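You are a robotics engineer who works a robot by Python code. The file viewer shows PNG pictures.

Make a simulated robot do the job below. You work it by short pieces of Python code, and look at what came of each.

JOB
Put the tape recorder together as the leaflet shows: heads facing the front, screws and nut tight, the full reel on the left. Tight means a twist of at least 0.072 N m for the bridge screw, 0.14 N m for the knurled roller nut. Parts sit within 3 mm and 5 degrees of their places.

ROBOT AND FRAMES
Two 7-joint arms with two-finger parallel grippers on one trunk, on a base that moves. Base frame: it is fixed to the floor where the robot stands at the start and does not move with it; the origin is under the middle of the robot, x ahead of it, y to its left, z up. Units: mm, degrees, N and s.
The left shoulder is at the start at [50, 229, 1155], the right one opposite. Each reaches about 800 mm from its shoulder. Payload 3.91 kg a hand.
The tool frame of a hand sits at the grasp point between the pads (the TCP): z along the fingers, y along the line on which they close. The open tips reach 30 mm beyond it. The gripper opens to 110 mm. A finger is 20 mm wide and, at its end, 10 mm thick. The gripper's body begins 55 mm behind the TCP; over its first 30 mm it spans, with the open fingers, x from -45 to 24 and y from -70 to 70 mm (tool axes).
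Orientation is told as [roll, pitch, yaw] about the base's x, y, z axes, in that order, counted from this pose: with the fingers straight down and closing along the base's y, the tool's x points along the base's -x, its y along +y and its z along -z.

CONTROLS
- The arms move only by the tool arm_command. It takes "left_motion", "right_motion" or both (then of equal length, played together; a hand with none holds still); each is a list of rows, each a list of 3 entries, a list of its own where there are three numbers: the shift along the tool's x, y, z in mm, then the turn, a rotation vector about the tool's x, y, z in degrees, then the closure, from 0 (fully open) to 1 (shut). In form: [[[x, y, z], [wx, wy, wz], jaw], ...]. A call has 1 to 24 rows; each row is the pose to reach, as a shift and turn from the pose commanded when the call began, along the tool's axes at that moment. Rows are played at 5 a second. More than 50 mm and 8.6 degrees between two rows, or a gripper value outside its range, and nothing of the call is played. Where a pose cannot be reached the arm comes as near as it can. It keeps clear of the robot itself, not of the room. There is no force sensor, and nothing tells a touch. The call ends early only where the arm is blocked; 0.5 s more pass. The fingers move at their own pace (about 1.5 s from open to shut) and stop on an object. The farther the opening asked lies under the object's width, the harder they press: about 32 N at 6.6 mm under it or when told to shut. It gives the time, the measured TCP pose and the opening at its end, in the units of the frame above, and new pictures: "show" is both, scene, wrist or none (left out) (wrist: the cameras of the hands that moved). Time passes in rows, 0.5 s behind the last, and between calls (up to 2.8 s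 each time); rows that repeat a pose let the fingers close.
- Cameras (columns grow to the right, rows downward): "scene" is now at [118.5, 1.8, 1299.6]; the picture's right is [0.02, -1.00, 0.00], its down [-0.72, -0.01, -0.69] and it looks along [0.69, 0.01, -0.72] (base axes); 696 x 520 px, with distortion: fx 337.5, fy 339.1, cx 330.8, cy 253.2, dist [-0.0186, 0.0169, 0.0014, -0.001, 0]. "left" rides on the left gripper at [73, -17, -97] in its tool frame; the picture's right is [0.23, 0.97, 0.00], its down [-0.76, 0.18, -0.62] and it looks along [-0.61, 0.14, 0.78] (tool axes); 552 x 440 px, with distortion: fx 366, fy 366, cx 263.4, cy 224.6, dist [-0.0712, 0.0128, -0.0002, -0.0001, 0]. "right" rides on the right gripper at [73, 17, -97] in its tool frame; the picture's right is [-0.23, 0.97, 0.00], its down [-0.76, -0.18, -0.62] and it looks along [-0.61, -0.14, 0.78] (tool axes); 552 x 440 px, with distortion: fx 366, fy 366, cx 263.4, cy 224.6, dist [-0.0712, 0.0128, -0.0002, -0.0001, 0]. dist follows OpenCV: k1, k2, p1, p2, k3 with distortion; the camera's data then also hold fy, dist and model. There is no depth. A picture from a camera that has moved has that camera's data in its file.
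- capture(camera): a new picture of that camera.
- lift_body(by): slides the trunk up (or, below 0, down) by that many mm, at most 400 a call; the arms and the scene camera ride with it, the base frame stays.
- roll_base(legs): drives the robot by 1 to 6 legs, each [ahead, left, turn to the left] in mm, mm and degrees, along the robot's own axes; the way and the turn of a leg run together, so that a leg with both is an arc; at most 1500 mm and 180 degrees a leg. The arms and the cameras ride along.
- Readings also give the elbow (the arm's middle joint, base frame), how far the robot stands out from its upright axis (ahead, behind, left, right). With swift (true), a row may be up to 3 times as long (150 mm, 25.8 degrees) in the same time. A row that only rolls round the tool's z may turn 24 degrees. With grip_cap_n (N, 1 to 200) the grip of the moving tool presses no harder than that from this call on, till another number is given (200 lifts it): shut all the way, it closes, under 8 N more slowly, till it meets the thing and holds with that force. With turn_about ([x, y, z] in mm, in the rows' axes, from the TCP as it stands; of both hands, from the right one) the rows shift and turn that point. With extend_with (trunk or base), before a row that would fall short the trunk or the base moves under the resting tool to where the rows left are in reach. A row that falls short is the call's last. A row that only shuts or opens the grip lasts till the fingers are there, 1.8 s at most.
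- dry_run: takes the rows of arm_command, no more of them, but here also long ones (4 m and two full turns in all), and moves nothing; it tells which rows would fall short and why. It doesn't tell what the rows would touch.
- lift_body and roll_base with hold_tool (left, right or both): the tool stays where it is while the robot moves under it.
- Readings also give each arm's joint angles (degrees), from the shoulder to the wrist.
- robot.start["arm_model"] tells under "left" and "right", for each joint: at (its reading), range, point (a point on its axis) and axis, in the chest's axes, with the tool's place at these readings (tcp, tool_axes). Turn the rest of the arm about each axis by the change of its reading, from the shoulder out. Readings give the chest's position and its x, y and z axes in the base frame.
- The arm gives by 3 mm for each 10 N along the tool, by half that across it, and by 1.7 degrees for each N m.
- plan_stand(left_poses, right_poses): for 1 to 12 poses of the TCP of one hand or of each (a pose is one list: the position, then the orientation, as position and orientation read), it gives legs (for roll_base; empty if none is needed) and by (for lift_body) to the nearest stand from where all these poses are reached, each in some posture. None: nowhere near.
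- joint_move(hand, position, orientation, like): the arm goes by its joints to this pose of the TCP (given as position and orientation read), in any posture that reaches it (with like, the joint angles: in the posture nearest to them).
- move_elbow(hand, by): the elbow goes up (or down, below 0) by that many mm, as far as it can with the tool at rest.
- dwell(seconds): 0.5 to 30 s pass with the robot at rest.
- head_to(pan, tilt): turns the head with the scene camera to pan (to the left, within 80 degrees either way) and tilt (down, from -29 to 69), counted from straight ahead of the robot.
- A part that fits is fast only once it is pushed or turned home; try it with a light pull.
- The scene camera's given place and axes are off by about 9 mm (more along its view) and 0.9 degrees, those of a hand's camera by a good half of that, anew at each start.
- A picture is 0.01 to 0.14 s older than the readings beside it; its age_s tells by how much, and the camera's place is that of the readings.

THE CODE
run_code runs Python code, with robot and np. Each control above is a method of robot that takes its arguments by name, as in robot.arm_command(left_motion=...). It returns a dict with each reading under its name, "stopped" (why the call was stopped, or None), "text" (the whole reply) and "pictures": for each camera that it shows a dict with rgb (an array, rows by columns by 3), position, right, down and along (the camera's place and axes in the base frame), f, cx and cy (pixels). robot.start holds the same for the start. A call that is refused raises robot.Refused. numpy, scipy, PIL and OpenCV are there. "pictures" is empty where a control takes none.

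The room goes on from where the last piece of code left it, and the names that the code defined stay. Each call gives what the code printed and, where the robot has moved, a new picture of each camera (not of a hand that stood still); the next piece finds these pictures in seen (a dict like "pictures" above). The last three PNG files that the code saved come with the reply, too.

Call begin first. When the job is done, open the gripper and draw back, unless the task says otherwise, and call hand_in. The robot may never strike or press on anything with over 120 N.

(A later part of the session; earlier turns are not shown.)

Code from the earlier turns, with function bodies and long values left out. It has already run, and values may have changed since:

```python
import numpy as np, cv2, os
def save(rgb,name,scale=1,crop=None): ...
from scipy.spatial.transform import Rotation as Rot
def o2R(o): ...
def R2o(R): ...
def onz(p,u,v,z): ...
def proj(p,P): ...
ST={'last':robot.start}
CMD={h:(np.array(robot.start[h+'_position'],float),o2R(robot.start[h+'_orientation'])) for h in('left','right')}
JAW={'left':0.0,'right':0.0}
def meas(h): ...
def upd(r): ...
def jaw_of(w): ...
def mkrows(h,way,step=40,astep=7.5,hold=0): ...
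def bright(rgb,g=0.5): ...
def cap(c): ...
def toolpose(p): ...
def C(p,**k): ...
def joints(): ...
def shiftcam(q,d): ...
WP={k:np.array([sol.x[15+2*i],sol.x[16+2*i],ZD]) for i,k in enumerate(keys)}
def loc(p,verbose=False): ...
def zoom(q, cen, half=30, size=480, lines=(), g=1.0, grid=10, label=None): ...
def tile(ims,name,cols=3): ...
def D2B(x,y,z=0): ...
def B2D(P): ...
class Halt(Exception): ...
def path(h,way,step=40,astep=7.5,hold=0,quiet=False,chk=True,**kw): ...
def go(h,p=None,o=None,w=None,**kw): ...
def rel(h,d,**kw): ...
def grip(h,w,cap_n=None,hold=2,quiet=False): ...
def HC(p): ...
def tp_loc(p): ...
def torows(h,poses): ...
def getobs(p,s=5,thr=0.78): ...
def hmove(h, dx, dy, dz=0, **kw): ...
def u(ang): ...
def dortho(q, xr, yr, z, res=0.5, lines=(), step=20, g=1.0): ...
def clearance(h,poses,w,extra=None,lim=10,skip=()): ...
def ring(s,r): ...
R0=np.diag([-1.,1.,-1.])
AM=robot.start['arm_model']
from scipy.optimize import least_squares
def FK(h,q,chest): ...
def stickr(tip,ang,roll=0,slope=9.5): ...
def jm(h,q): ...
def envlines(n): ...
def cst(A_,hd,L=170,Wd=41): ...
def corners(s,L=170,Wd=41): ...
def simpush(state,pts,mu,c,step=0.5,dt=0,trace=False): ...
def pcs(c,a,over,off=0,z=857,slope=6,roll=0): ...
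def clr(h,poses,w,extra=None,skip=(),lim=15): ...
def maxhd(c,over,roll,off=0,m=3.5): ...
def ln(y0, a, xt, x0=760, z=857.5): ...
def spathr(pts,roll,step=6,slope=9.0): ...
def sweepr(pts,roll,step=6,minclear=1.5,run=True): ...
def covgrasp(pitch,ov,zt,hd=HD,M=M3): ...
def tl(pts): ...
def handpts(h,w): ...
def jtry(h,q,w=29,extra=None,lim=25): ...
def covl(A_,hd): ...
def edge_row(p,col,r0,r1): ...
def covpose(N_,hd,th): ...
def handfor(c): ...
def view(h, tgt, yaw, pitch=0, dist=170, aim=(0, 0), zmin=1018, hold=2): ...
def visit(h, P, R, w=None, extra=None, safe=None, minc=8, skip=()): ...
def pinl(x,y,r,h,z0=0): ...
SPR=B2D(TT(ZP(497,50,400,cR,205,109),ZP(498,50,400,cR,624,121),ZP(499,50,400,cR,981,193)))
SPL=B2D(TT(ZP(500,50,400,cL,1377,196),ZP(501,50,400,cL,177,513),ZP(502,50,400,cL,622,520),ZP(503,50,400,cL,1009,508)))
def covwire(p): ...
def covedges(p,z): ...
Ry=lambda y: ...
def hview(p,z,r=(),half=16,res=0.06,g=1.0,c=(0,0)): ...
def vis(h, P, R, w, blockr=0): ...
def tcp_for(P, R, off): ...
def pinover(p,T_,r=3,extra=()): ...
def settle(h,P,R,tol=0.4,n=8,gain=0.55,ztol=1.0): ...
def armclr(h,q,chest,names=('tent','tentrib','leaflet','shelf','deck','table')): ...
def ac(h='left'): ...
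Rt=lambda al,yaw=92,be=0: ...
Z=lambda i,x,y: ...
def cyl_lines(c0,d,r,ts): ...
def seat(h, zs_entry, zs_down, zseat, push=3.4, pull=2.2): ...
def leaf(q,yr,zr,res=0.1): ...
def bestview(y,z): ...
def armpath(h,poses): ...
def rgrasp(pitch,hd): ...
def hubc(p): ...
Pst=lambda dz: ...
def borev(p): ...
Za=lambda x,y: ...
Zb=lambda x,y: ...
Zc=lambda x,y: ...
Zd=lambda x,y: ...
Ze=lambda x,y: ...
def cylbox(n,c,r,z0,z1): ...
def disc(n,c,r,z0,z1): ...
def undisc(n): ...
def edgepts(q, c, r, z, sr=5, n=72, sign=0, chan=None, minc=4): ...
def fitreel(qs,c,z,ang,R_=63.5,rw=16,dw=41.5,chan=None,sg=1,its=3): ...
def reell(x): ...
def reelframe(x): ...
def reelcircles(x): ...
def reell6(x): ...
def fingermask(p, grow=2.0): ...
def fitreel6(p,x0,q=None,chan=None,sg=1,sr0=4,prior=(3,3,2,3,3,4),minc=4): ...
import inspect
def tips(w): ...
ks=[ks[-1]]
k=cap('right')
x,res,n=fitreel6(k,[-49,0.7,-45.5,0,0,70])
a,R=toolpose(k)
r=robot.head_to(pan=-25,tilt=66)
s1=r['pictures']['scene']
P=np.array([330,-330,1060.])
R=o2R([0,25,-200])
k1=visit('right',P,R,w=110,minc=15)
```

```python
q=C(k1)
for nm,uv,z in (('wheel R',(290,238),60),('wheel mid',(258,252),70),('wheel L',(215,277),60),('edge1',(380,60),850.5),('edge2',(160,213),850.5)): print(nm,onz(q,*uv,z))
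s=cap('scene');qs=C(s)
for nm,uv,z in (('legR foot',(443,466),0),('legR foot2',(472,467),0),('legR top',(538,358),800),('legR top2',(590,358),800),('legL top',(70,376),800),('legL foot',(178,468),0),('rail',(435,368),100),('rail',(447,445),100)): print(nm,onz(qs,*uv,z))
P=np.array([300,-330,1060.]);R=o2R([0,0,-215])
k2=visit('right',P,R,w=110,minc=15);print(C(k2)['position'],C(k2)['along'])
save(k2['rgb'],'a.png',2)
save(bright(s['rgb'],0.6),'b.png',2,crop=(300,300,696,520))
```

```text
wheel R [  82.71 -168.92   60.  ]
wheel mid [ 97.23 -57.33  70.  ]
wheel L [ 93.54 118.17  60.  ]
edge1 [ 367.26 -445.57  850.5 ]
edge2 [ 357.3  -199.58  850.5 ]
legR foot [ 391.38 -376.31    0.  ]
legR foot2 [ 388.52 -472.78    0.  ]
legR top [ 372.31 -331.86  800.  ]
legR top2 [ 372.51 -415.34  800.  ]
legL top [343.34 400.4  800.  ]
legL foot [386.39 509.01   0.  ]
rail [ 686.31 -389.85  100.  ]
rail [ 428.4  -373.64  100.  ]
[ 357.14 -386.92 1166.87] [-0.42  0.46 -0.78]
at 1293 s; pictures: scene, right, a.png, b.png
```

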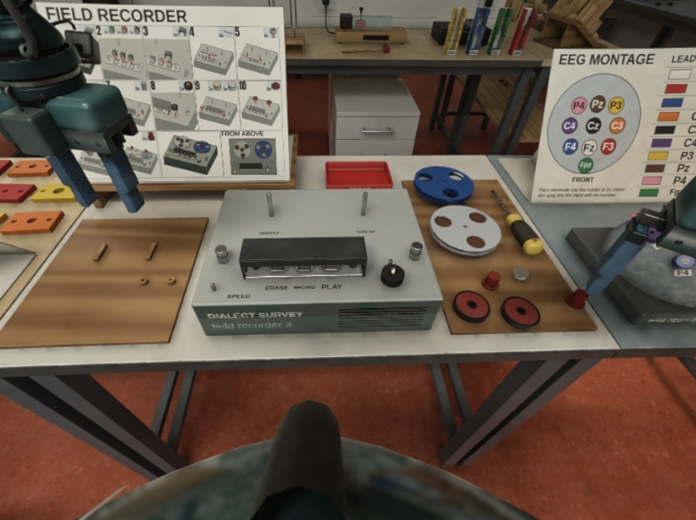

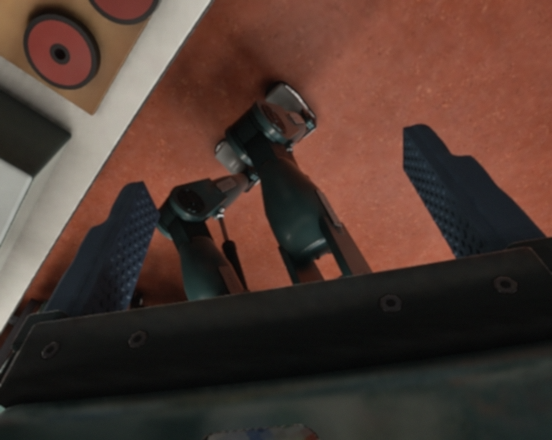

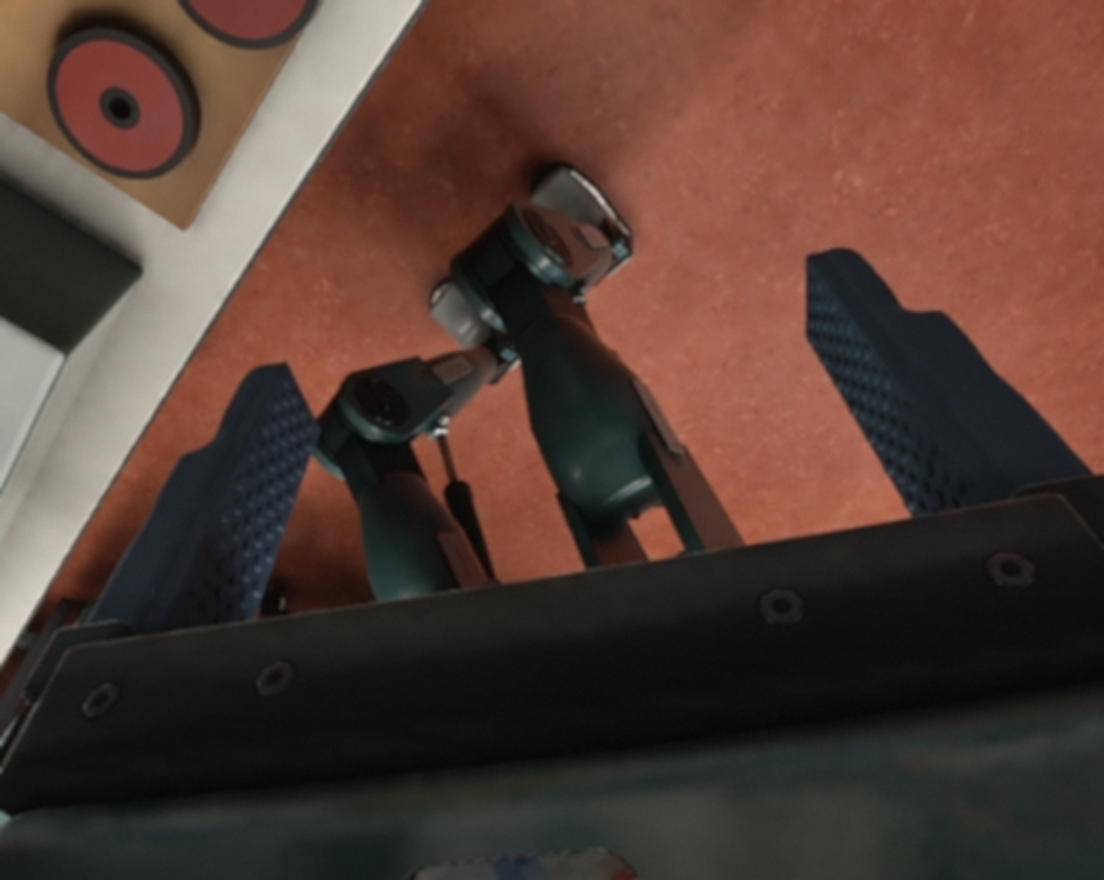

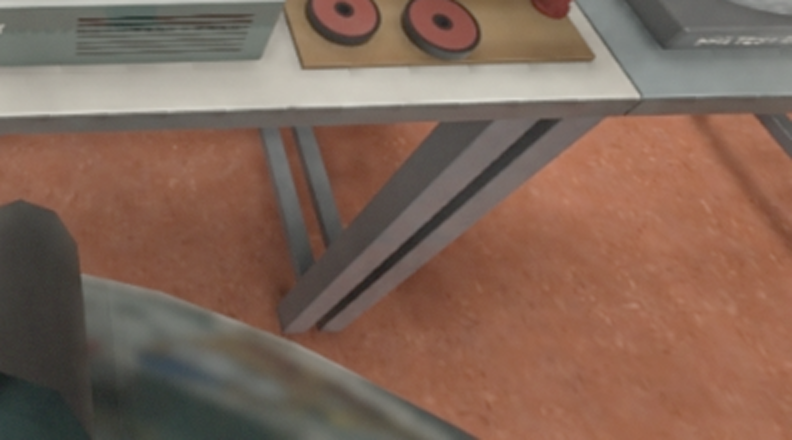

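```python
P=np.array([330,-330,1060.]);R=o2R([0,-25,-215])
k3=visit('right',P,R,w=110,minc=15);print(C(k3)['position'],C(k3)['along'])
def vline(x,y,z0,z1): return np.c_[np.full(12,x),np.full(12,y),np.linspace(z0,z1,12)]
P=np.array([250,-400,1060.]);R=o2R([0,-20,-245])
k4=visit('right',P,R,w=110,minc=15);print(C(k4)['position'],C(k4)['along'])
ims=[]
for k in (k3,k4):
    q=C(k);im=np.ascontiguousarray(cv2.resize(bright(k['rgb'],0.6),None,fx=1.6,fy=1.6))
    for xx,col in ((100,(0,255,0)),(150,(255,255,0)),(200,(0,255,255)),(250,(255,0,255))):
        L=vline(xx,0,300,1000);uv=proj(q,L)*1.6;cv2.polylines(im,[np.round(uv).astype(np.int32)],False,col,1)
        for zz in (400,600,850): cv2.putText(im,str(zz),tuple(np.round(np.array(proj(q,np.array([xx,0,zz])))*1.6).astype(int)),0,0.35,col,1)
    ims.append(im[::-1,::-1][::-1,::-1])
tile(ims,'a.png',2)
```

```text
[ 419.18 -408.29 1122.25] [-0.65  0.61 -0.45]
[ 284.05 -507.53 1134.33] [-0.23  0.82 -0.53]
at 1296 s; pictures: scene, right, a.png
```

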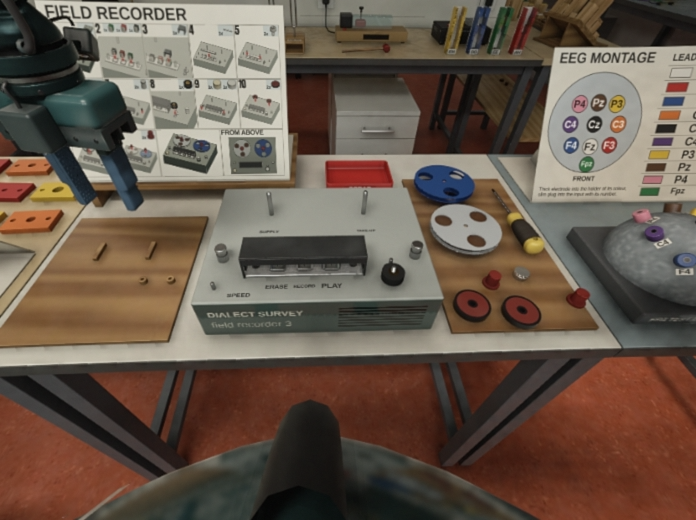

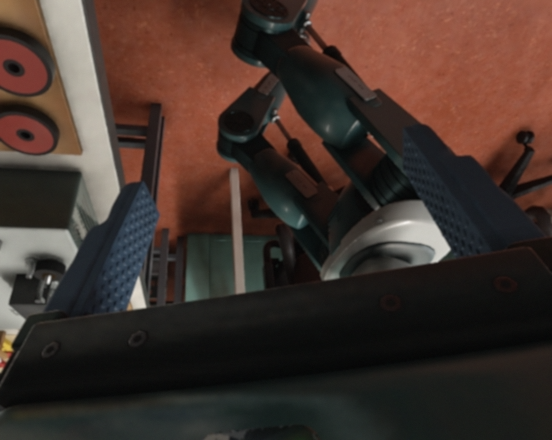

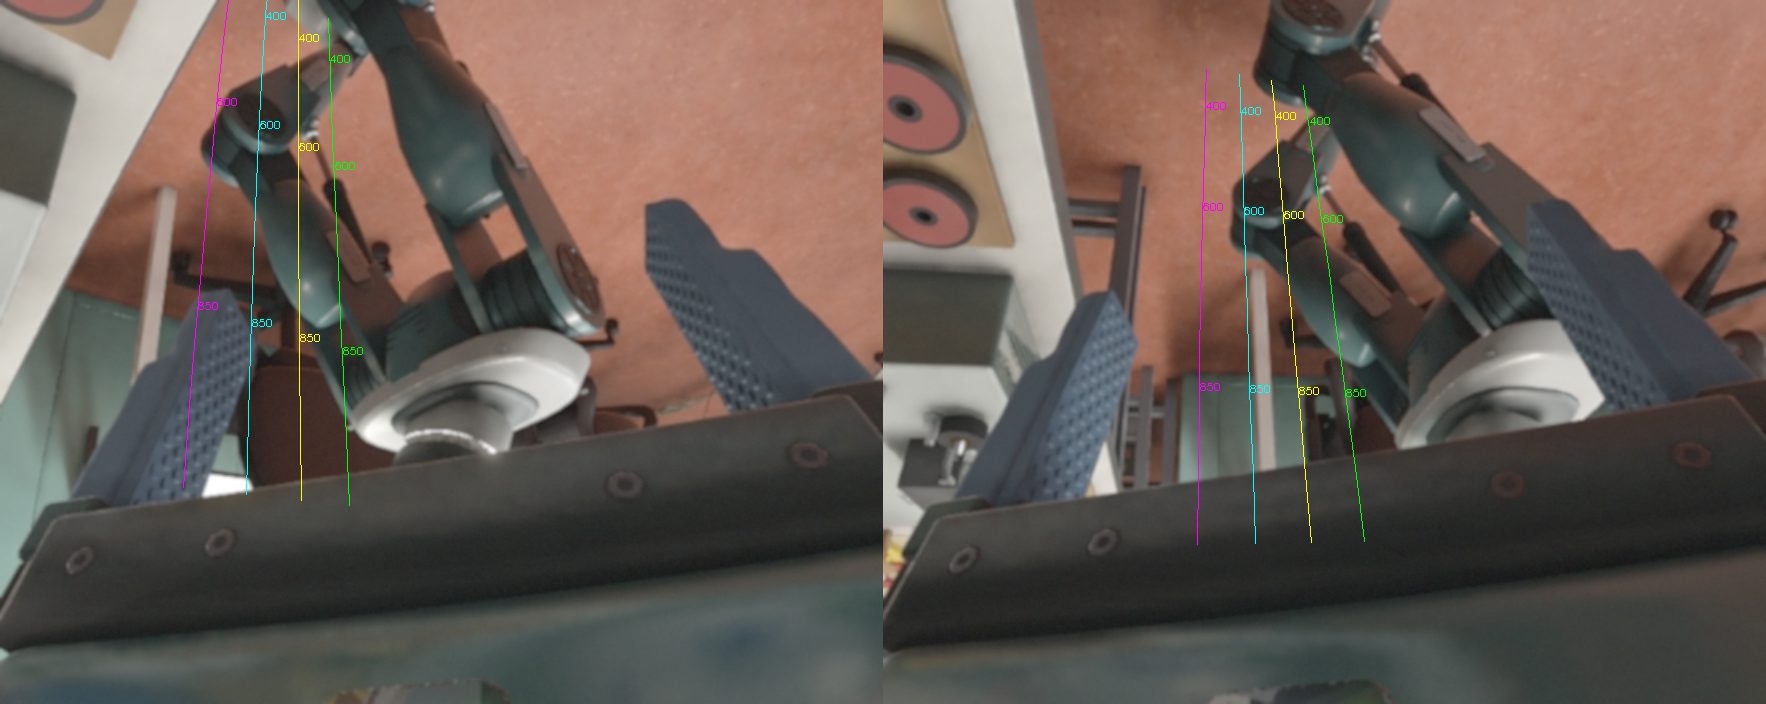

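```python
for h in ('left','right'): print(h,AM[h]['range'],AM[h]['at'],np.round(AM[h]['point'],0).tolist(),AM[h]['tcp'])
joints()
def vpose(c,az,w,tilt,z,camout=True,R_=62.8):
    # V-block pose: finger edges touch the rim of a disc (centre c) from azimuth az; contact at tool z=20
    d=np.sqrt(R_**2-(w/2)**2);yaw=az+180 if camout else az
    R=o2R([0,(-tilt if camout else tilt),yaw]);xs=-10 if camout else 10
    return np.r_[np.array(c[:2])+d*u(az)[:2],z]-R@np.array([xs,0,20.]),R
P,R=vpose([0,0],90,60,10,0);print(P,R[:,2],R[:,0]);P,R=vpose([0,0],90,60,10,0,False);print(P,R[:,2],R[:,0])
```

```text
left [[-66.0, 170.0], [-23.0, 147.0], [-147.0, 147.0], [2.0, 144.0], [-164.0, 164.0], [-115.0, 115.0], [-172.0, 172.0]] [114.03, 37.69, -74.13, 99.98, -63.59, 115.16, -108.86] [[50.0, 165.0, 0.0], [50.0, 229.0, 0.0], [117.0, 286.0, 30.0], [283.0, 403.0, 110.0], [326.0, 331.0, 159.0], [386.0, 156.0, 246.0], [386.0, 156.0, 190.0]] [386.5, 155.9, 55.5]
right [[-66.0, 170.0], [-23.0, 147.0], [-147.0, 147.0], [2.0, 144.0], [-164.0, 164.0], [-115.0, 115.0], [-172.0, 172.0]] [119.23, 44.43, -70.73, 113.06, -51.78, 115.16, -98.79] [[50.0, -165.0, 0.0], [50.0, -229.0, 0.0], [108.0, -294.0, 32.0], [252.0, -432.0, 120.0], [280.0, -354.0, 172.0], [308.0, -172.0, 259.0], [308.0, -172.0, 204.0]] [307.7, -171.8, 69.1]
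left [115.5, 53.3, -101.7, 103.9, -73.1, 95.0, 39.5] elbow [235.0, 467.5, 1237.3]
right [108.8, 102.9, -88.6, 121.5, -62.0, 109.6, 91.8] elbow [4.3, -534.8, 1139.1]
chest [-1.0, 0.6, 1155.6]
[ 0.   68.49 17.96] [-0.   -0.17 -0.98] [ 0.    0.98 -0.17]
[ 0.   68.49 17.96] [-0.   -0.17 -0.98] [-0.   -0.98  0.17]
at 1296 s; pictures: none, as the robot has not moved
```

```python
def IKn(h,P,R,chest,q0=None):
    # natural posture: joints 1-6 near their usual values, joint 7 free
    qn=np.array([105,45,-95,90,-75,92,0.]) if q0 is None else np.array(q0,float)
    best=None
    for j7 in (-120,0,120):
        q=qn.copy();q[6]=j7
        def f(q):
            p_,R_,e_=FK(h,q,chest);return np.r_[p_-P,Rot.from_matrix(R_@R.T).as_rotvec()*300,(q[2]-qn[2])*0.05]
        s=least_squares(f,q);e=np.linalg.norm(s.fun[:6]);qq=s.x.copy();qq[6]=(qq[6]+180)%360-180
        if best is None or e<best[1]-0.1: best=(qq,e)
        if e<0.1: break
    return best
SLb=D2B(*SPL);SRb=D2B(*SPR);print(SLb,SRb)
spots={'full':([588,-261],886),'cover':(D2B(1,0)[:2],978),'spL':(SLb[:2],956),'blue':([733,-258],886),'spR':(SRb[:2],956)}
for base in ((130,-130),):
  ch=np.array([base[0],base[1],1155.])
  for nm,(c,z) in spots.items():
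    for az in (45,60,75,90,105,120,135,150):
        o=[]
        for h,a in (('left',az),('right',az-180)):
            P,R=vpose(c,a,60,10,z);q,e=IKn(h,P,R,ch);o.append('%s e%.0f j2 %.0f j4 %.0f j6 %.0f j7 %.0f'%(h[0],e,q[1],q[3],q[5],q[6]))
        print(base,nm,az,o)
```

```text
[564.7   88.96 979.4 ] [570.05 -67.46 979.18]
(130, -130) full 45 ['l e0 j2 -5 j4 53 j6 81 j7 102', 'r e0 j2 54 j4 119 j6 74 j7 -158']
(130, -130) full 60 ['l e0 j2 1 j4 65 j6 78 j7 122', 'r e0 j2 54 j4 115 j6 73 j7 -179']
(130, -130) full 75 ['l e0 j2 5 j4 74 j6 75 j7 143', 'r e0 j2 53 j4 109 j6 73 j7 161']
(130, -130) full 90 ['l e0 j2 8 j4 82 j6 74 j7 164', 'r e0 j2 51 j4 103 j6 74 j7 141']
(130, -130) full 105 ['l e0 j2 9 j4 88 j6 74 j7 -175', 'r e0 j2 47 j4 96 j6 76 j7 123']
(130, -130) full 120 ['l e0 j2 8 j4 92 j6 75 j7 -155', 'r e0 j2 42 j4 89 j6 79 j7 105']
(130, -130) full 135 ['l e0 j2 5 j4 93 j6 78 j7 -135', 'r e0 j2 37 j4 83 j6 82 j7 89']
(130, -130) full 150 ['l e0 j2 2 j4 93 j6 80 j7 -117', 'r e0 j2 32 j4 77 j6 85 j7 74']
(130, -130) cover 45 ['l e0 j2 58 j4 120 j6 87 j7 106', 'r e0 j2 -3 j4 113 j6 75 j7 -109']
(130, -130) cover 60 ['l e0 j2 63 j4 124 j6 85 j7 121', 'r e0 j2 1 j4 113 j6 74 j7 -128']
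(130, -130) cover 75 ['l e0 j2 68 j4 130 j6 84 j7 136', 'r e0 j2 4 j4 111 j6 73 j7 -148']
(130, -130) cover 90 ['l e0 j2 72 j4 135 j6 82 j7 153', 'r e0 j2 6 j4 108 j6 73 j7 -169']
(130, -130) cover 105 ['l e0 j2 74 j4 140 j6 81 j7 171', 'r e0 j2 6 j4 103 j6 74 j7 171']
(130, -130) cover 120 ['l e0 j2 74 j4 146 j6 81 j7 -169', 'r e0 j2 4 j4 96 j6 76 j7 151']
(130, -130) cover 135 ['l e0 j2 72 j4 150 j6 82 j7 -147', 'r e0 j2 1 j4 89 j6 79 j7 131']
(130, -130) cover 150 ['l e0 j2 67 j4 153 j6 83 j7 -124', 'r e0 j2 -4 j4 81 j6 82 j7 113']
(130, -130) spL 45 ['l e0 j2 52 j4 90 j6 90 j7 83', 'r e0 j2 -11 j4 81 j6 78 j7 -133']
(130, -130) spL 60 ['l e0 j2 56 j4 95 j6 87 j7 98', 'r e0 j2 -8 j4 81 j6 76 j7 -151']
(130, -130) spL 75 ['l e0 j2 61 j4 101 j6 85 j7 114', 'r e0 j2 -6 j4 77 j6 76 j7 -171']
(130, -130) spL 90 ['l e0 j2 66 j4 107 j6 82 j7 131', 'r e0 j2 -7 j4 72 j6 76 j7 168']
(130, -130) spL 105 ['l e0 j2 69 j4 113 j6 81 j7 149', 'r e0 j2 -9 j4 63 j6 78 j7 147']
(130, -130) spL 120 ['l e0 j2 71 j4 119 j6 79 j7 168', 'r e0 j2 -14 j4 52 j6 82 j7 125']
(130, -130) spL 135 ['l e0 j2 72 j4 125 j6 79 j7 -172', 'r e0 j2 -22 j4 37 j6 86 j7 103']
(130, -130) spL 150 ['l e0 j2 70 j4 129 j6 80 j7 -151', 'r e5 j2 -36 j4 8 j6 92 j7 74']
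(130, -130) blue 45 ['l e66 j2 -21 j4 8 j6 80 j7 73', 'r e0 j2 37 j4 82 j6 72 j7 -179']
(130, -130) blue 60 ['l e45 j2 -20 j4 8 j6 80 j7 87', 'r e0 j2 36 j4 76 j6 73 j7 160']
(130, -130) blue 75 ['l e22 j2 -20 j4 8 j6 80 j7 102', 'r e0 j2 33 j4 67 j6 74 j7 138']
(130, -130) blue 90 ['l e1 j2 -21 j4 8 j6 79 j7 117', 'r e0 j2 28 j4 56 j6 77 j7 117']
(130, -130) blue 105 ['l e0 j2 -8 j4 38 j6 75 j7 149', 'r e0 j2 21 j4 43 j6 81 j7 96']
(130, -130) blue 120 ['l e0 j2 -4 j4 48 j6 73 j7 173', 'r e0 j2 9 j4 21 j6 86 j7 71']
(130, -130) blue 135 ['l e0 j2 -4 j4 53 j6 74 j7 -167', 'r e15 j2 1 j4 8 j6 89 j7 51']
(130, -130) blue 150 ['l e0 j2 -6 j4 55 j6 75 j7 -148', 'r e29 j2 -1 j4 8 j6 89 j7 38']
(130, -130) spR 45 ['l e0 j2 31 j4 87 j6 86 j7 100', 'r e0 j2 18 j4 109 j6 78 j7 -134']
(130, -130) spR 60 ['l e0 j2 35 j4 93 j6 83 j7 117', 'r e0 j2 21 j4 107 j6 77 j7 -154']
(130, -130) spR 75 ['l e0 j2 40 j4 100 j6 80 j7 135', 'r e0 j2 22 j4 103 j6 76 j7 -175']
(130, -130) spR 90 ['l e0 j2 43 j4 107 j6 78 j7 153', 'r e0 j2 21 j4 97 j6 77 j7 165']
(130, -130) spR 105 ['l e0 j2 44 j4 113 j6 77 j7 173', 'r e0 j2 19 j4 90 j6 78 j7 145']
(130, -130) spR 120 ['l e0 j2 44 j4 118 j6 77 j7 -166', 'r e0 j2 15 j4 82 j6 81 j7 126']
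(130, -130) spR 135 ['l e0 j2 43 j4 122 j6 79 j7 -145', 'r e0 j2 11 j4 74 j6 84 j7 107']
(130, -130) spR 150 ['l e0 j2 39 j4 124 j6 81 j7 -125', 'r e0 j2 5 j4 65 j6 87 j7 89']
at 1296 s; pictures: none, as the robot has not moved
```

```python
PL,RL=vpose([470,110],90,60,10,1075);PR,RRt=vpose([470,-110],-90,60,10,1075)
print(PL,R2o(RL),PR,R2o(RRt))
for h,P,R in (('left',PL,RL),('right',PR,RRt)): print(IKn(h,P,R,np.array([0,0,1155.])))
```

```text
[ 470.    178.49 1092.96] [  0. -10. -90.] [ 470.   -178.49 1092.96] [  0. -10.  90.]
(array([110.24,  44.54, -95.  ,  95.84, -68.52,  89.83, 142.1 ]), np.float64(7.758836448208762e-10))
(array([110.24,  44.55, -95.  ,  95.83, -68.52,  89.82, 142.1 ]), np.float64(7.944619254807395e-10))
at 1296 s; pictures: none, as the robot has not moved
```

```python
def visit2(h,P,R,y0,y1,w=None,**kw):
    # as visit, with the start and end yaw given explicitly
    P0_,Ra=CMD[h];n=max(1,int(np.ceil(abs(y1-y0)/40)));way=[]
    assert abs((R2o(Ra)[2]-y0+180)%360-180)<3 and abs((R2o(R)[2]-y1+180)%360-180)<3
    Ta=Rot.from_euler('z',-y0,degrees=True).as_matrix()@Ra;Tb=Rot.from_euler('z',-y1,degrees=True).as_matrix()@R;rv=Rot.from_matrix(Tb@Ta.T).as_rotvec()
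    for i in range(1,n+1):
        t=i/n;way.append((P0_+(np.array(P)-P0_)*t,Rot.from_euler('z',y0+(y1-y0)*t,degrees=True).as_matrix()@Rot.from_rotvec(rv*t).as_matrix()@Ta,w))
    c_=clr(h,mkrows(h,[(a,b,None) for a,b,c in way],step=15),w or ST['last'][h+'_opening'],lim=17)
    if c_[0]<15: raise Halt('clearance %s'%(c_,))
    path(h,way,hold=2,**kw);return cap(h)
visit2('right',PR,RRt,-245,-270,w=70)
visit2('left',PL,RL,170,270,w=70)
joints();print([l for l in ST['last']['text'].split('\n') if 'allow' in l])
def rows2(L,Rr): return dict(left_motion=torows('left',L),right_motion=torows('right',Rr))
for tl,w in ((10,60),(10,80),(5,60),(0,60),(5,80)):
    a=vpose([470,0],90,w,tl,1075);b=vpose([470,0],-90,w,tl,1075)
    print(tl,w,robot.dry_run(**rows2([(*a,jaw_of(w))],[(*b,jaw_of(w))]))['text'][:300])
```

```text
right pos [ 469.4 -176.1 1092.5] ori [ -0.1 -10.1  90. ] open 69.9 err [-0.6   2.39 -0.46] t 1298.2 stopped None
left pos [ 469.3  177.9 1092.3] ori [ -0.2  -9.8 -90.2] open 69.5 err [-0.7  -0.59 -0.66] t 1301.6 stopped None
left [118.8, 43.2, -107.4, 96.2, -62.7, 83.5, 139.4] elbow [262.5, 429.1, 1267.3]
right [108.9, 44.7, -93.6, 96.3, -69.5, 90.2, 142.7] elbow [274.4, -432.8, 1233.3]
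chest [-0.6, 0.2, 1157.0]
["left joints allow a turn about the tool's z of: [310.0, -50.0]"]
10 60 every row is in reach
10 80 every row is in reach
5 60 every row is in reach
0 60 every row is in reach
5 80 every row is in reach
at 1302 s; pictures: scene, right, left
```

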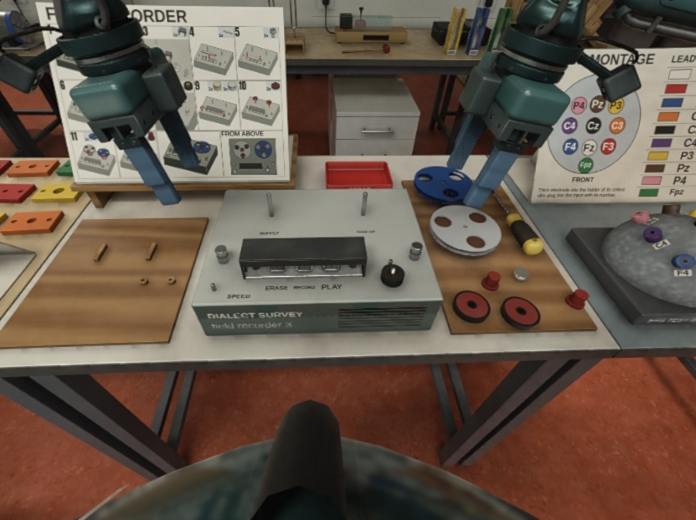

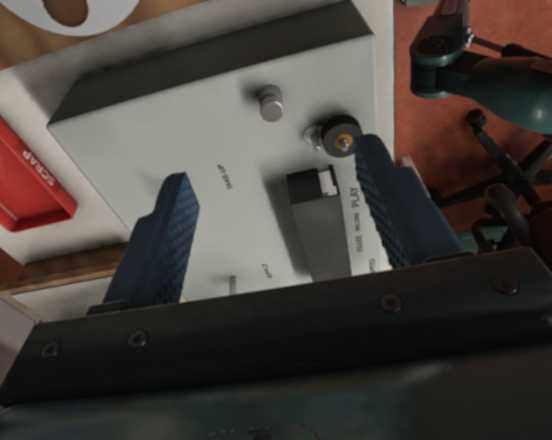

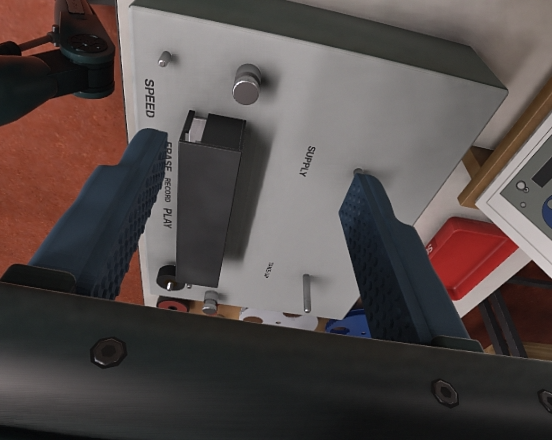

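```python
pL=cap('left');a,R=tp_loc(pL);print('before: loc',a,'read',toolpose(pL)[0],pL['nw'],pL['locd'])
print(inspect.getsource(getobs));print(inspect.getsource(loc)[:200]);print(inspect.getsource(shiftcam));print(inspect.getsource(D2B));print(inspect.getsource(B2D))
b0=ST['last']['robot x, y, heading']
r=upd(robot.roll_base(legs=[[90,-115,0]]));print(r['text'])
```

```text
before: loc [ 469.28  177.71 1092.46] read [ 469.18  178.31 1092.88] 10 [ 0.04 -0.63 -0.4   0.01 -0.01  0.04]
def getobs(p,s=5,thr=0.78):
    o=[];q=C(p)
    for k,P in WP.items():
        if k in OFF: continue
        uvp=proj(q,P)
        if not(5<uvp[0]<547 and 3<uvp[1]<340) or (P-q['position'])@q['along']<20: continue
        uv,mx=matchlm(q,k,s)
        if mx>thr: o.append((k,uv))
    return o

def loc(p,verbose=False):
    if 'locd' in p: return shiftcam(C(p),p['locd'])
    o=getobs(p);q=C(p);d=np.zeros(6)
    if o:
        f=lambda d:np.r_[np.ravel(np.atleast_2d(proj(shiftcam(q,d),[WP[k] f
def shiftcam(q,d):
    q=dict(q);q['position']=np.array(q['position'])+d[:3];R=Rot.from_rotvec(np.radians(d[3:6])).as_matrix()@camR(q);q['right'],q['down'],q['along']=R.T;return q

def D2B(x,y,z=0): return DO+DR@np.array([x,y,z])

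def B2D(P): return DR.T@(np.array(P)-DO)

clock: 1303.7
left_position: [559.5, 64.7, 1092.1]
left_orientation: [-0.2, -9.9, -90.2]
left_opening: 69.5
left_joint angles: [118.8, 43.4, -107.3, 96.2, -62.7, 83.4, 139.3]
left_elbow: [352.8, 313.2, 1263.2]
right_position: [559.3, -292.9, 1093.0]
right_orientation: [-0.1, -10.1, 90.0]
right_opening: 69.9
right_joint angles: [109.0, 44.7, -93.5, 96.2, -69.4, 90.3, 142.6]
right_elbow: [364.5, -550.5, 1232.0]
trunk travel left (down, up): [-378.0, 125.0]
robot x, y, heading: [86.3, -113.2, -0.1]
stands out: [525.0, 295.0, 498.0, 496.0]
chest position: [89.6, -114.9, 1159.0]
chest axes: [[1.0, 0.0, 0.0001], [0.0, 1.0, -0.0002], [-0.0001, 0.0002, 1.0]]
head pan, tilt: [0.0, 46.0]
at 1304 s; pictures: scene, right, left
```

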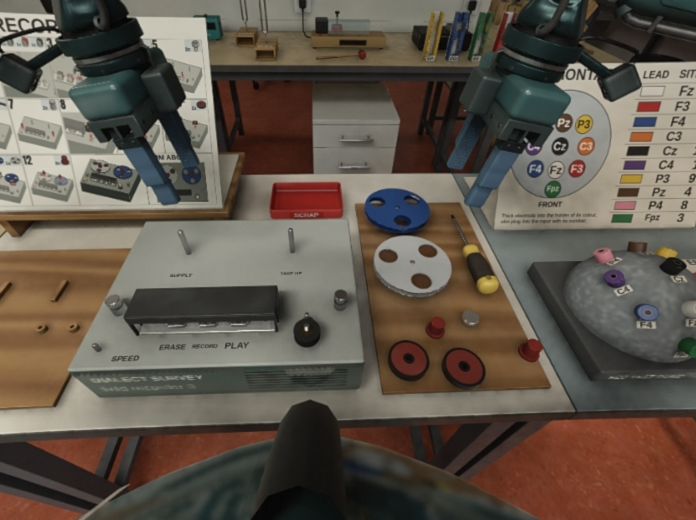

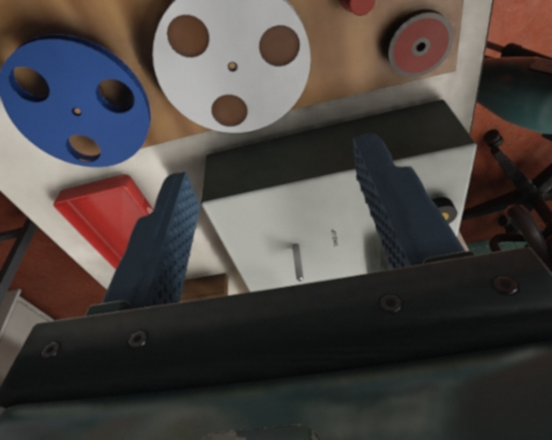

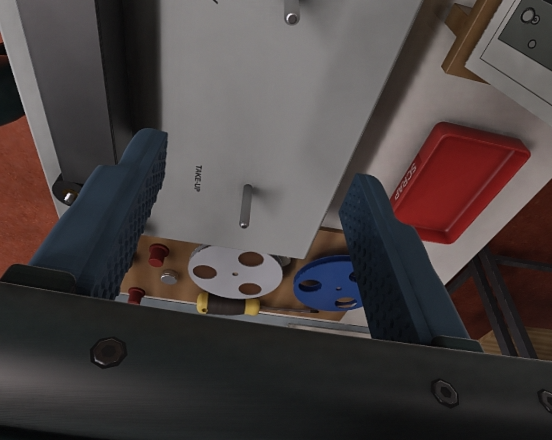

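```python
for h in ('left','right'): CMD[h]=(CMD[h][0]+[90,-115,0],CMD[h][1])
ps=[]
for P in ([500,63,1070],[470,30,1060],[520,100,1070]):
    go('left',P,hold=2,quiet=True);p=cap('left');ps.append(p);a,R=tp_loc(p);print(P,'read',toolpose(p)[0],'loc',a,p['nw'],p['locd'])
q=C(ps[0]);save(dortho(q,(-80,200),(-200,160),0,res=0.5,lines=[B2D(WP[k]) for k in WP]),'a.png')
```

```text
[500, 63, 1070] read [ 499.92   62.29 1069.78] loc [ 499.54   62.13 1069.52] 4 [-0.35 -0.17 -0.25  0.01  0.02 -0.01]
[470, 30, 1060] read [ 469.06   29.71 1058.04] loc [ 468.96   29.27 1059.16] 9 [-0.12 -0.37  1.04 -0.05 -0.02 -0.01]
[520, 100, 1070] read [ 518.77  100.49 1069.84] loc [ 518.99  100.45 1069.62] 6 [ 0.15 -0.07 -0.21  0.01 -0.    0.04]
at 1307 s; pictures: scene, left, a.png
```

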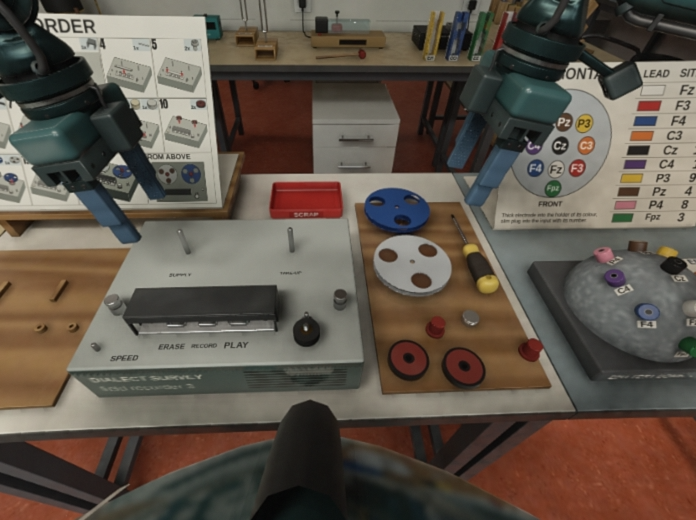

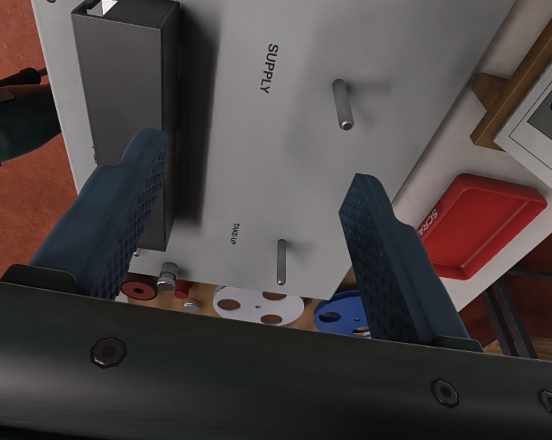

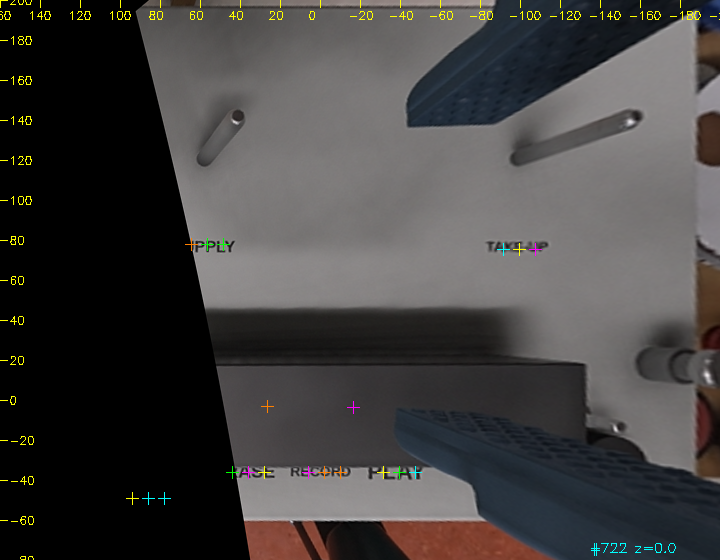

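```python
HS=('left','right')
def bi(c,zb,az=90,w=70,tilt=6,gap=0):
    # both hand poses for a reel with centre c whose underside is at zb
    out={}
    for h,a in zip(HS,(az,az-180)):
        P,R=vpose(c,a,w,tilt,zb,R_=62.6);out[h]=(P+gap*u(a),R)
    return out
def birows(way,step=12,astep=3,hold=1,w=None):
    # way: list of dicts hand->(P,R)
    cur={h:CMD[h] for h in HS};out={h:[] for h in HS}
    for tg in way:
        n=max(1,max(max(int(np.ceil(np.linalg.norm(tg[h][0]-cur[h][0])/step)),int(np.ceil(Rot.from_matrix(cur[h][1].T@tg[h][1]).magnitude()*57.3/astep))) for h in HS))
        for h in HS:
            rv=Rot.from_matrix(cur[h][1].T@tg[h][1]).as_rotvec()
            for i in range(1,n+1): out[h].append((cur[h][0]+(tg[h][0]-cur[h][0])*i/n,cur[h][1]@Rot.from_rotvec(rv*i/n).as_matrix(),JAW[h] if w is None else jaw_of(w)))
        cur=tg
    for h in HS: out[h]+=[out[h][-1]]*hold
    return out
def bicheck(ps_):
    n=len(ps_['left']);idx=sorted(set(np.linspace(0,n-1,min(n,22)).round().astype(int)))
    t=robot.dry_run(**rows2(*[[ps_[h][i] for i in idx] for h in HS]))['text'];return 'every row is in reach' in t,t
def biplay(ps_,chk=True,**kw):
    if chk:
        ok,t=bicheck(ps_)
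        if not ok: raise Halt(t)
    for i in range(0,len(ps_['left']),24):
        ch={h:ps_[h][i:i+24] for h in HS};r=upd(robot.arm_command(**rows2(ch['left'],ch['right']),**kw))
        for h in HS: CMD[h]=ch[h][-1][:2];JAW[h]=ch[h][-1][2]
        extra=[l for l in r['text'].split('\n') if l.strip() and 'joints allow a turn' not in l and not l.startswith(('clock','left_','right_','trunk travel','robot x','stands out','chest ','head pan'))]
        if extra: print('MSG',extra)
        if r['stopped'] or max(np.linalg.norm(meas(h)[0]-CMD[h][0]) for h in HS)>12: raise Halt('stopped %s %s'%(r['stopped'],[meas(h)[0]-CMD[h][0] for h in HS]))
    return r
def bishift(d,src=None): return {h:((src or CMD)[h][0]+np.array(d,float),(src or CMD)[h][1]) for h in HS}
FRc=np.array([588.3,-261.5,892.6]);SKF=['full%d'%i for i in range(6)]
G=bi(FRc,880.9,w=72);Hh=bishift([0,0,45],G);Up=bishift([0,0,125],G);Cv=bi(D2B(1,0),971.5,az=92,w=72)
for h in HS:
    print(h,G[h][0],R2o(G[h][1]));clearance(h,[(*G[h],0)],84,lim=25,skip=SKF);clearance(h,[(*Cv[h],0)],66,lim=20)
ps_=birows([Up,G,Up,bishift([0,0,35],Cv),Cv],step=40,astep=7);print(bicheck(ps_))
ch=np.array(ST['last']['chest position'])
for h in HS: print(h,np.round(IKn(h,*G[h],ch)[0]),np.round(IKn(h,*Cv[h],ch)[0]))
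```

```text
left [ 588.3  -198.25  899.75] [  0.  -6. -90.]
clearance (mm, step of 1): [(('finger', 'matR'), (11.3, 0)), (('finger', 'table'), (18.4, 0)), (('cam', 'spR'), (19.3, 0)), (('body', 'deck'), (20.9, 0)), (('finger', 'deck'), (23.3, 0))]
clearance (mm, step of 1): [(('finger', 'bridge'), (10.0, 0))]
right [ 588.3  -324.75  899.75] [ 0. -6. 90.]
clearance (mm, step of 1): [(('finger', 'matR'), (11.3, 0)), (('finger', 'table'), (18.4, 0))]
clearance (mm, step of 1): [(('finger', 'bridge'), (9.9, 0))]
(True, 'every row is in reach')
left [ 85.  -1. -95.  64. -90.  78. 156.] [ 99.  62. -95. 128. -83.  84. 158.]
right [ 85.  45. -95.  92. -90.  77. 137.] [ 100.    6.  -95.  100.  -81.   78. -179.]
at 1307 s; pictures: scene
```

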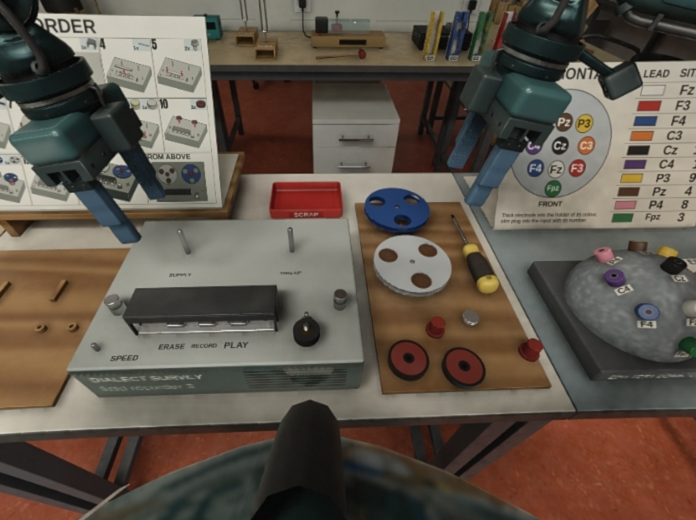

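```python
G=bi(FRc,880.9,w=72,gap=10);Up=bishift([0,0,160],G);Hh=bishift([0,0,50],G)
ps_=birows([Up,Hh],step=25,astep=5,w=84,hold=2)
for h in HS: print(clr(h,ps_[h],84))
biplay(ps_);joints()
def wreel(p,x0,**kw):
    x,res,n=fitreel6(p,x0,q=C(p),**kw);a=toolpose(p)[0]
    print(p['cam'],'reel',np.round(x,2),res,n,'| reel-TCP',np.round(x[:3]-a,2),'open',p['open'],'lag',np.round(a-CMD[p['cam']][0],1));return x,x[:3]-a
pl=cap('left');pr=cap('right');x0=np.r_[FRc,0,0,70]
xl,_=wreel(pl,x0);xr,_=wreel(pr,x0)
tile([zoom(C(pl),[276,170],half=200,size=700,lines=reell6(xl)),zoom(C(pr),[276,170],half=200,size=700,lines=reell6(xr))],'a.png',2)
```

```text
(15, None)
(15, None)
left [100.7, -1.6, -110.9, 67.5, -68.6, 69.6, 153.5] elbow [443.6, 86.1, 1209.2]
right [94.7, 46.6, -100.2, 93.1, -82.7, 78.6, 135.3] elbow [367.5, -556.1, 1175.4]
chest [90.6, -114.7, 1157.6]
left reel [ 586.65 -262.56  893.35   -0.21   -0.09   70.11] 0.1 204 | reel-TCP [  0.06 -73.71 -55.36] open 84.6 lag [-1.7 -0.6 -1. ]
right reel [ 588.31 -261.15  893.59    0.15    0.07   70.07] 0.1 146 | reel-TCP [ -0.05  72.42 -56.1 ] open 84.2 lag [ 0.1  1.2 -0.1]
at 1311 s; pictures: scene, right, left, a.png
```

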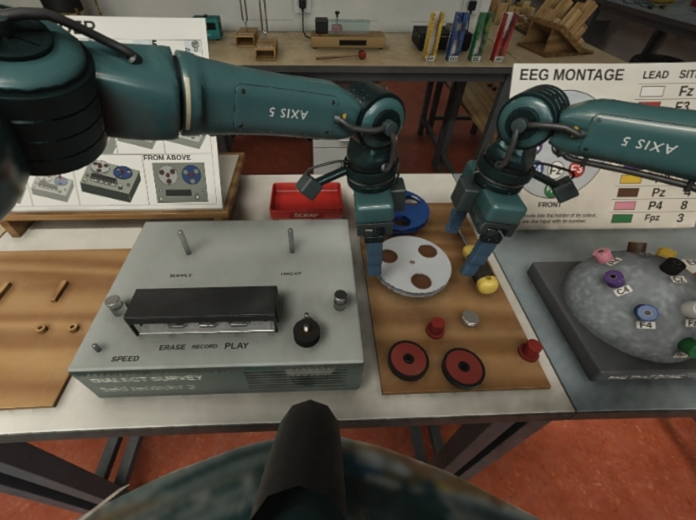

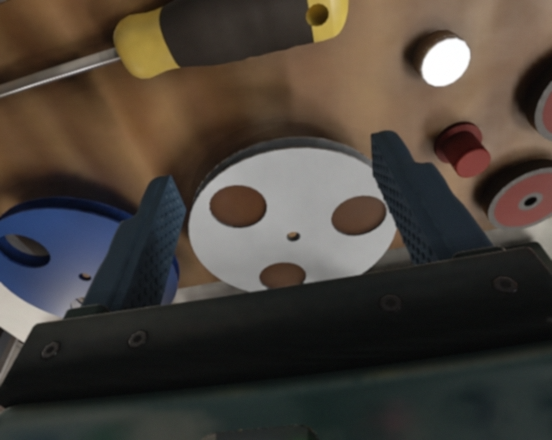

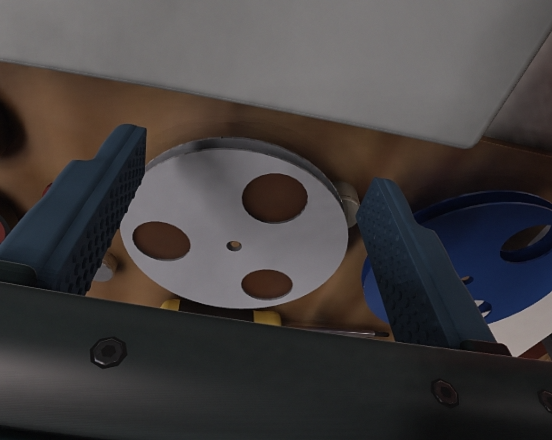

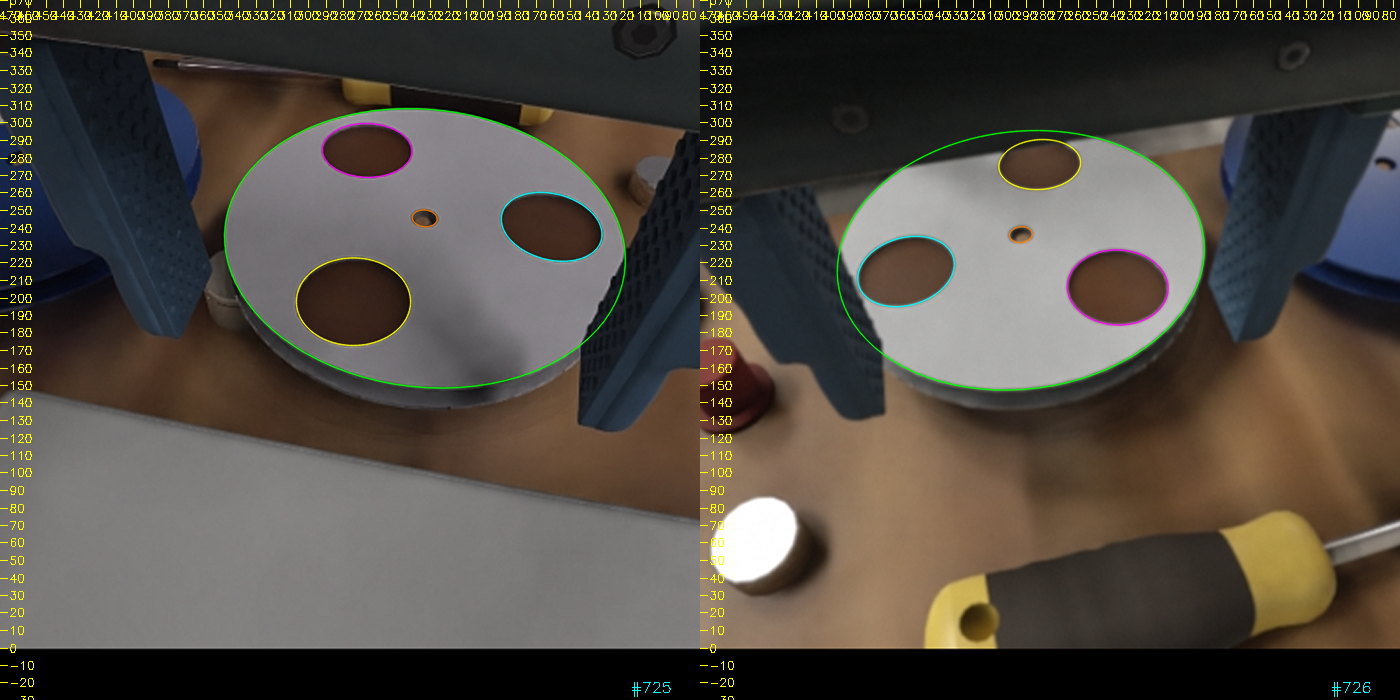

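```python
def bifit(x0,**kw):
    out={};xs=[]
    for h in HS:
        p=cap(h);x,d=wreel(p,x0,**kw);out[h]=(p,x,d)
    return out
def bishow(o,name='a.png'): tile([zoom(C(o[h][0]),[276,170],half=200,size=700,lines=reell6(o[h][1])) for h in HS],name,2)
G0=bi(FRc,880.9,w=72);want={h:FRc-G0[h][0] for h in HS};print(want)
T1={h:(CMD[h][0]+[0,0,-30]+(-7*u(90) if h=='left' else 7*u(90)),CMD[h][1]) for h in HS}
T2=bishift([0,0,-19],T1)
biplay(birows([T1,T2],step=8,hold=2));x0=np.r_[587.6,-261.8,893.3,0,0,70];o=bifit(x0)
T3={h:(CMD[h][0]+(o[h][2]-want[h])*[1,1,0.7],CMD[h][1]) for h in HS}
biplay(birows([T3],step=2,hold=2));o=bifit(x0);bishow(o)
```

```text
{'left': array([  0.  , -63.25,  -7.15]), 'right': array([ 0.  , 63.25, -7.15])}
left reel [ 586.51 -261.66  894.27   -1.63   -0.15   69.22] 0.15 79 | reel-TCP [  0.09 -65.32  -5.53] open 84.6 lag [-1.9 -1.1 -0.9]
right reel [ 588.09 -261.25  893.68    0.06    0.33   70.42] 0.09 70 | reel-TCP [-0.88 65.85 -8.44] open 84.2 lag [0.7 0.6 1.4]
left reel [ 587.41 -262.85  893.72   -2.16   -0.37   69.51] 0.18 83 | reel-TCP [  0.6  -65.11  -7.24] open 84.6 lag [-1.6 -0.4 -0.9]
right reel [ 588.06 -261.88  893.16    0.17    0.3    70.37] 0.03 71 | reel-TCP [-0.05 63.32 -7.24] open 84.2 lag [ 0.7 -0.1  0.6]
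at 1314 s; pictures: scene, right, left, a.png
```

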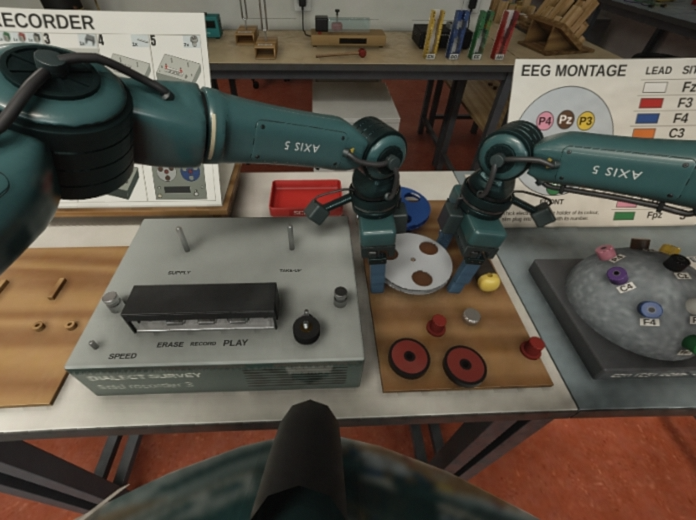

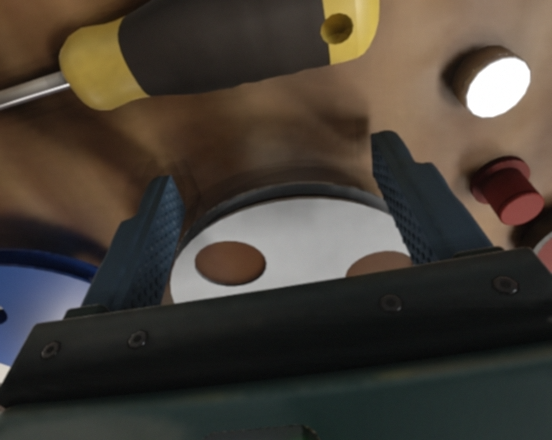

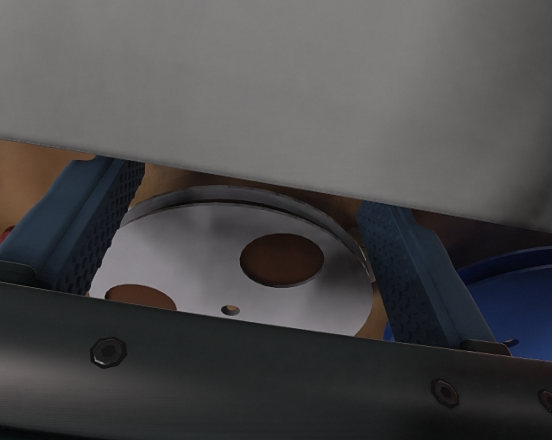

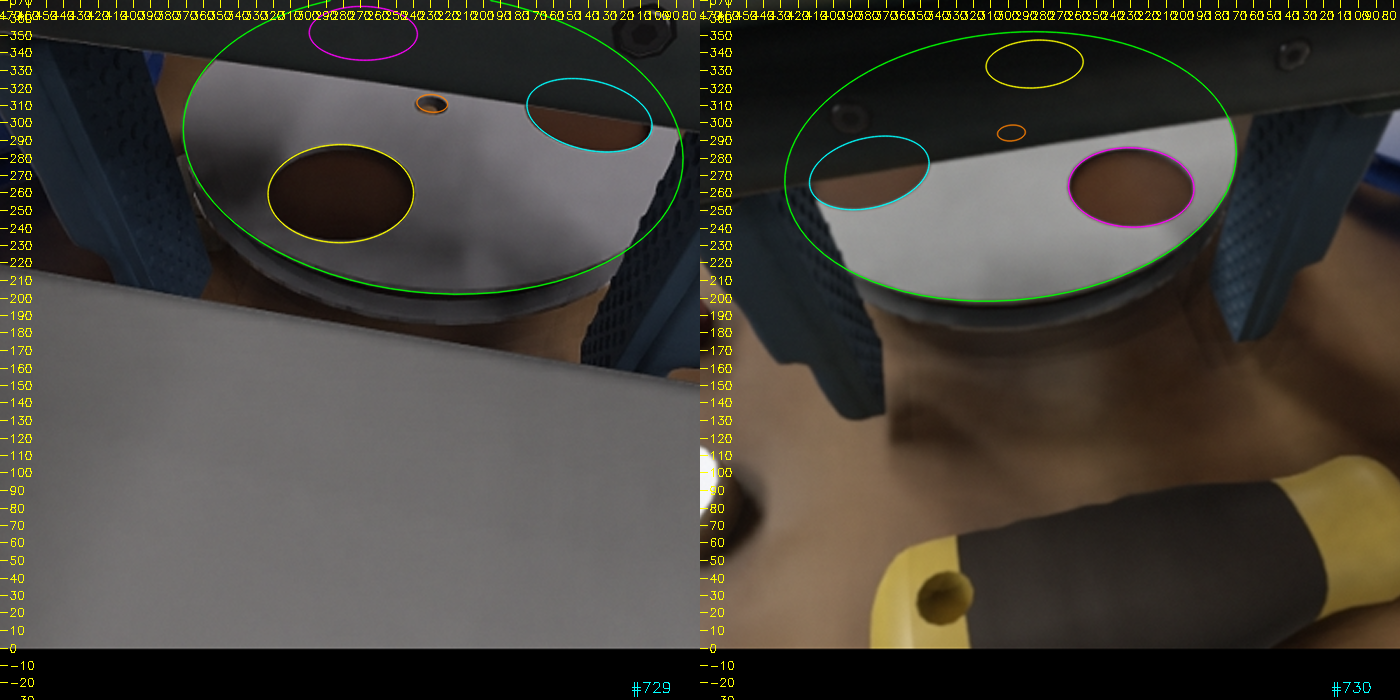

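```python
T={}
T=None
TL={h:(CMD[h][0]+([0,-0.7,0] if h=='left' else [0,0,0]),CMD[h][1]) for h in HS}
biplay(birows([TL],w=72,hold=4),grip_cap_n=200);o=bifit(x0)
biplay(birows([bishift([0,0,0])],w=61,hold=5));o=bifit(x0);bishow(o)
```

```text
left reel [ 586.01 -260.72  893.62   -1.48    0.08   67.08] 0.14 72 | reel-TCP [  0.   -62.69  -6.82] open 72.3 lag [-2.4  0.  -1.4]
right reel [ 587.8  -262.12  893.41   -0.33    0.28   68.53] 0.02 55 | reel-TCP [-0.4  62.74 -7.03] open 72.2 lag [0.8 0.3 0.6]
left reel [ 585.66 -260.87  894.27   -0.64    0.05   67.57] 0.1 62 | reel-TCP [ -1.78 -64.38  -6.53] open 62.5 lag [-1.   1.5 -1.1]
right reel [ 586.46 -262.15  892.61   -0.03    0.14   69.76] 0.02 38 | reel-TCP [ 0.1  65.59 -7.19] open 61.2 lag [-1.1 -2.6 -0. ]
at 1317 s; pictures: scene, right, left, a.png
```

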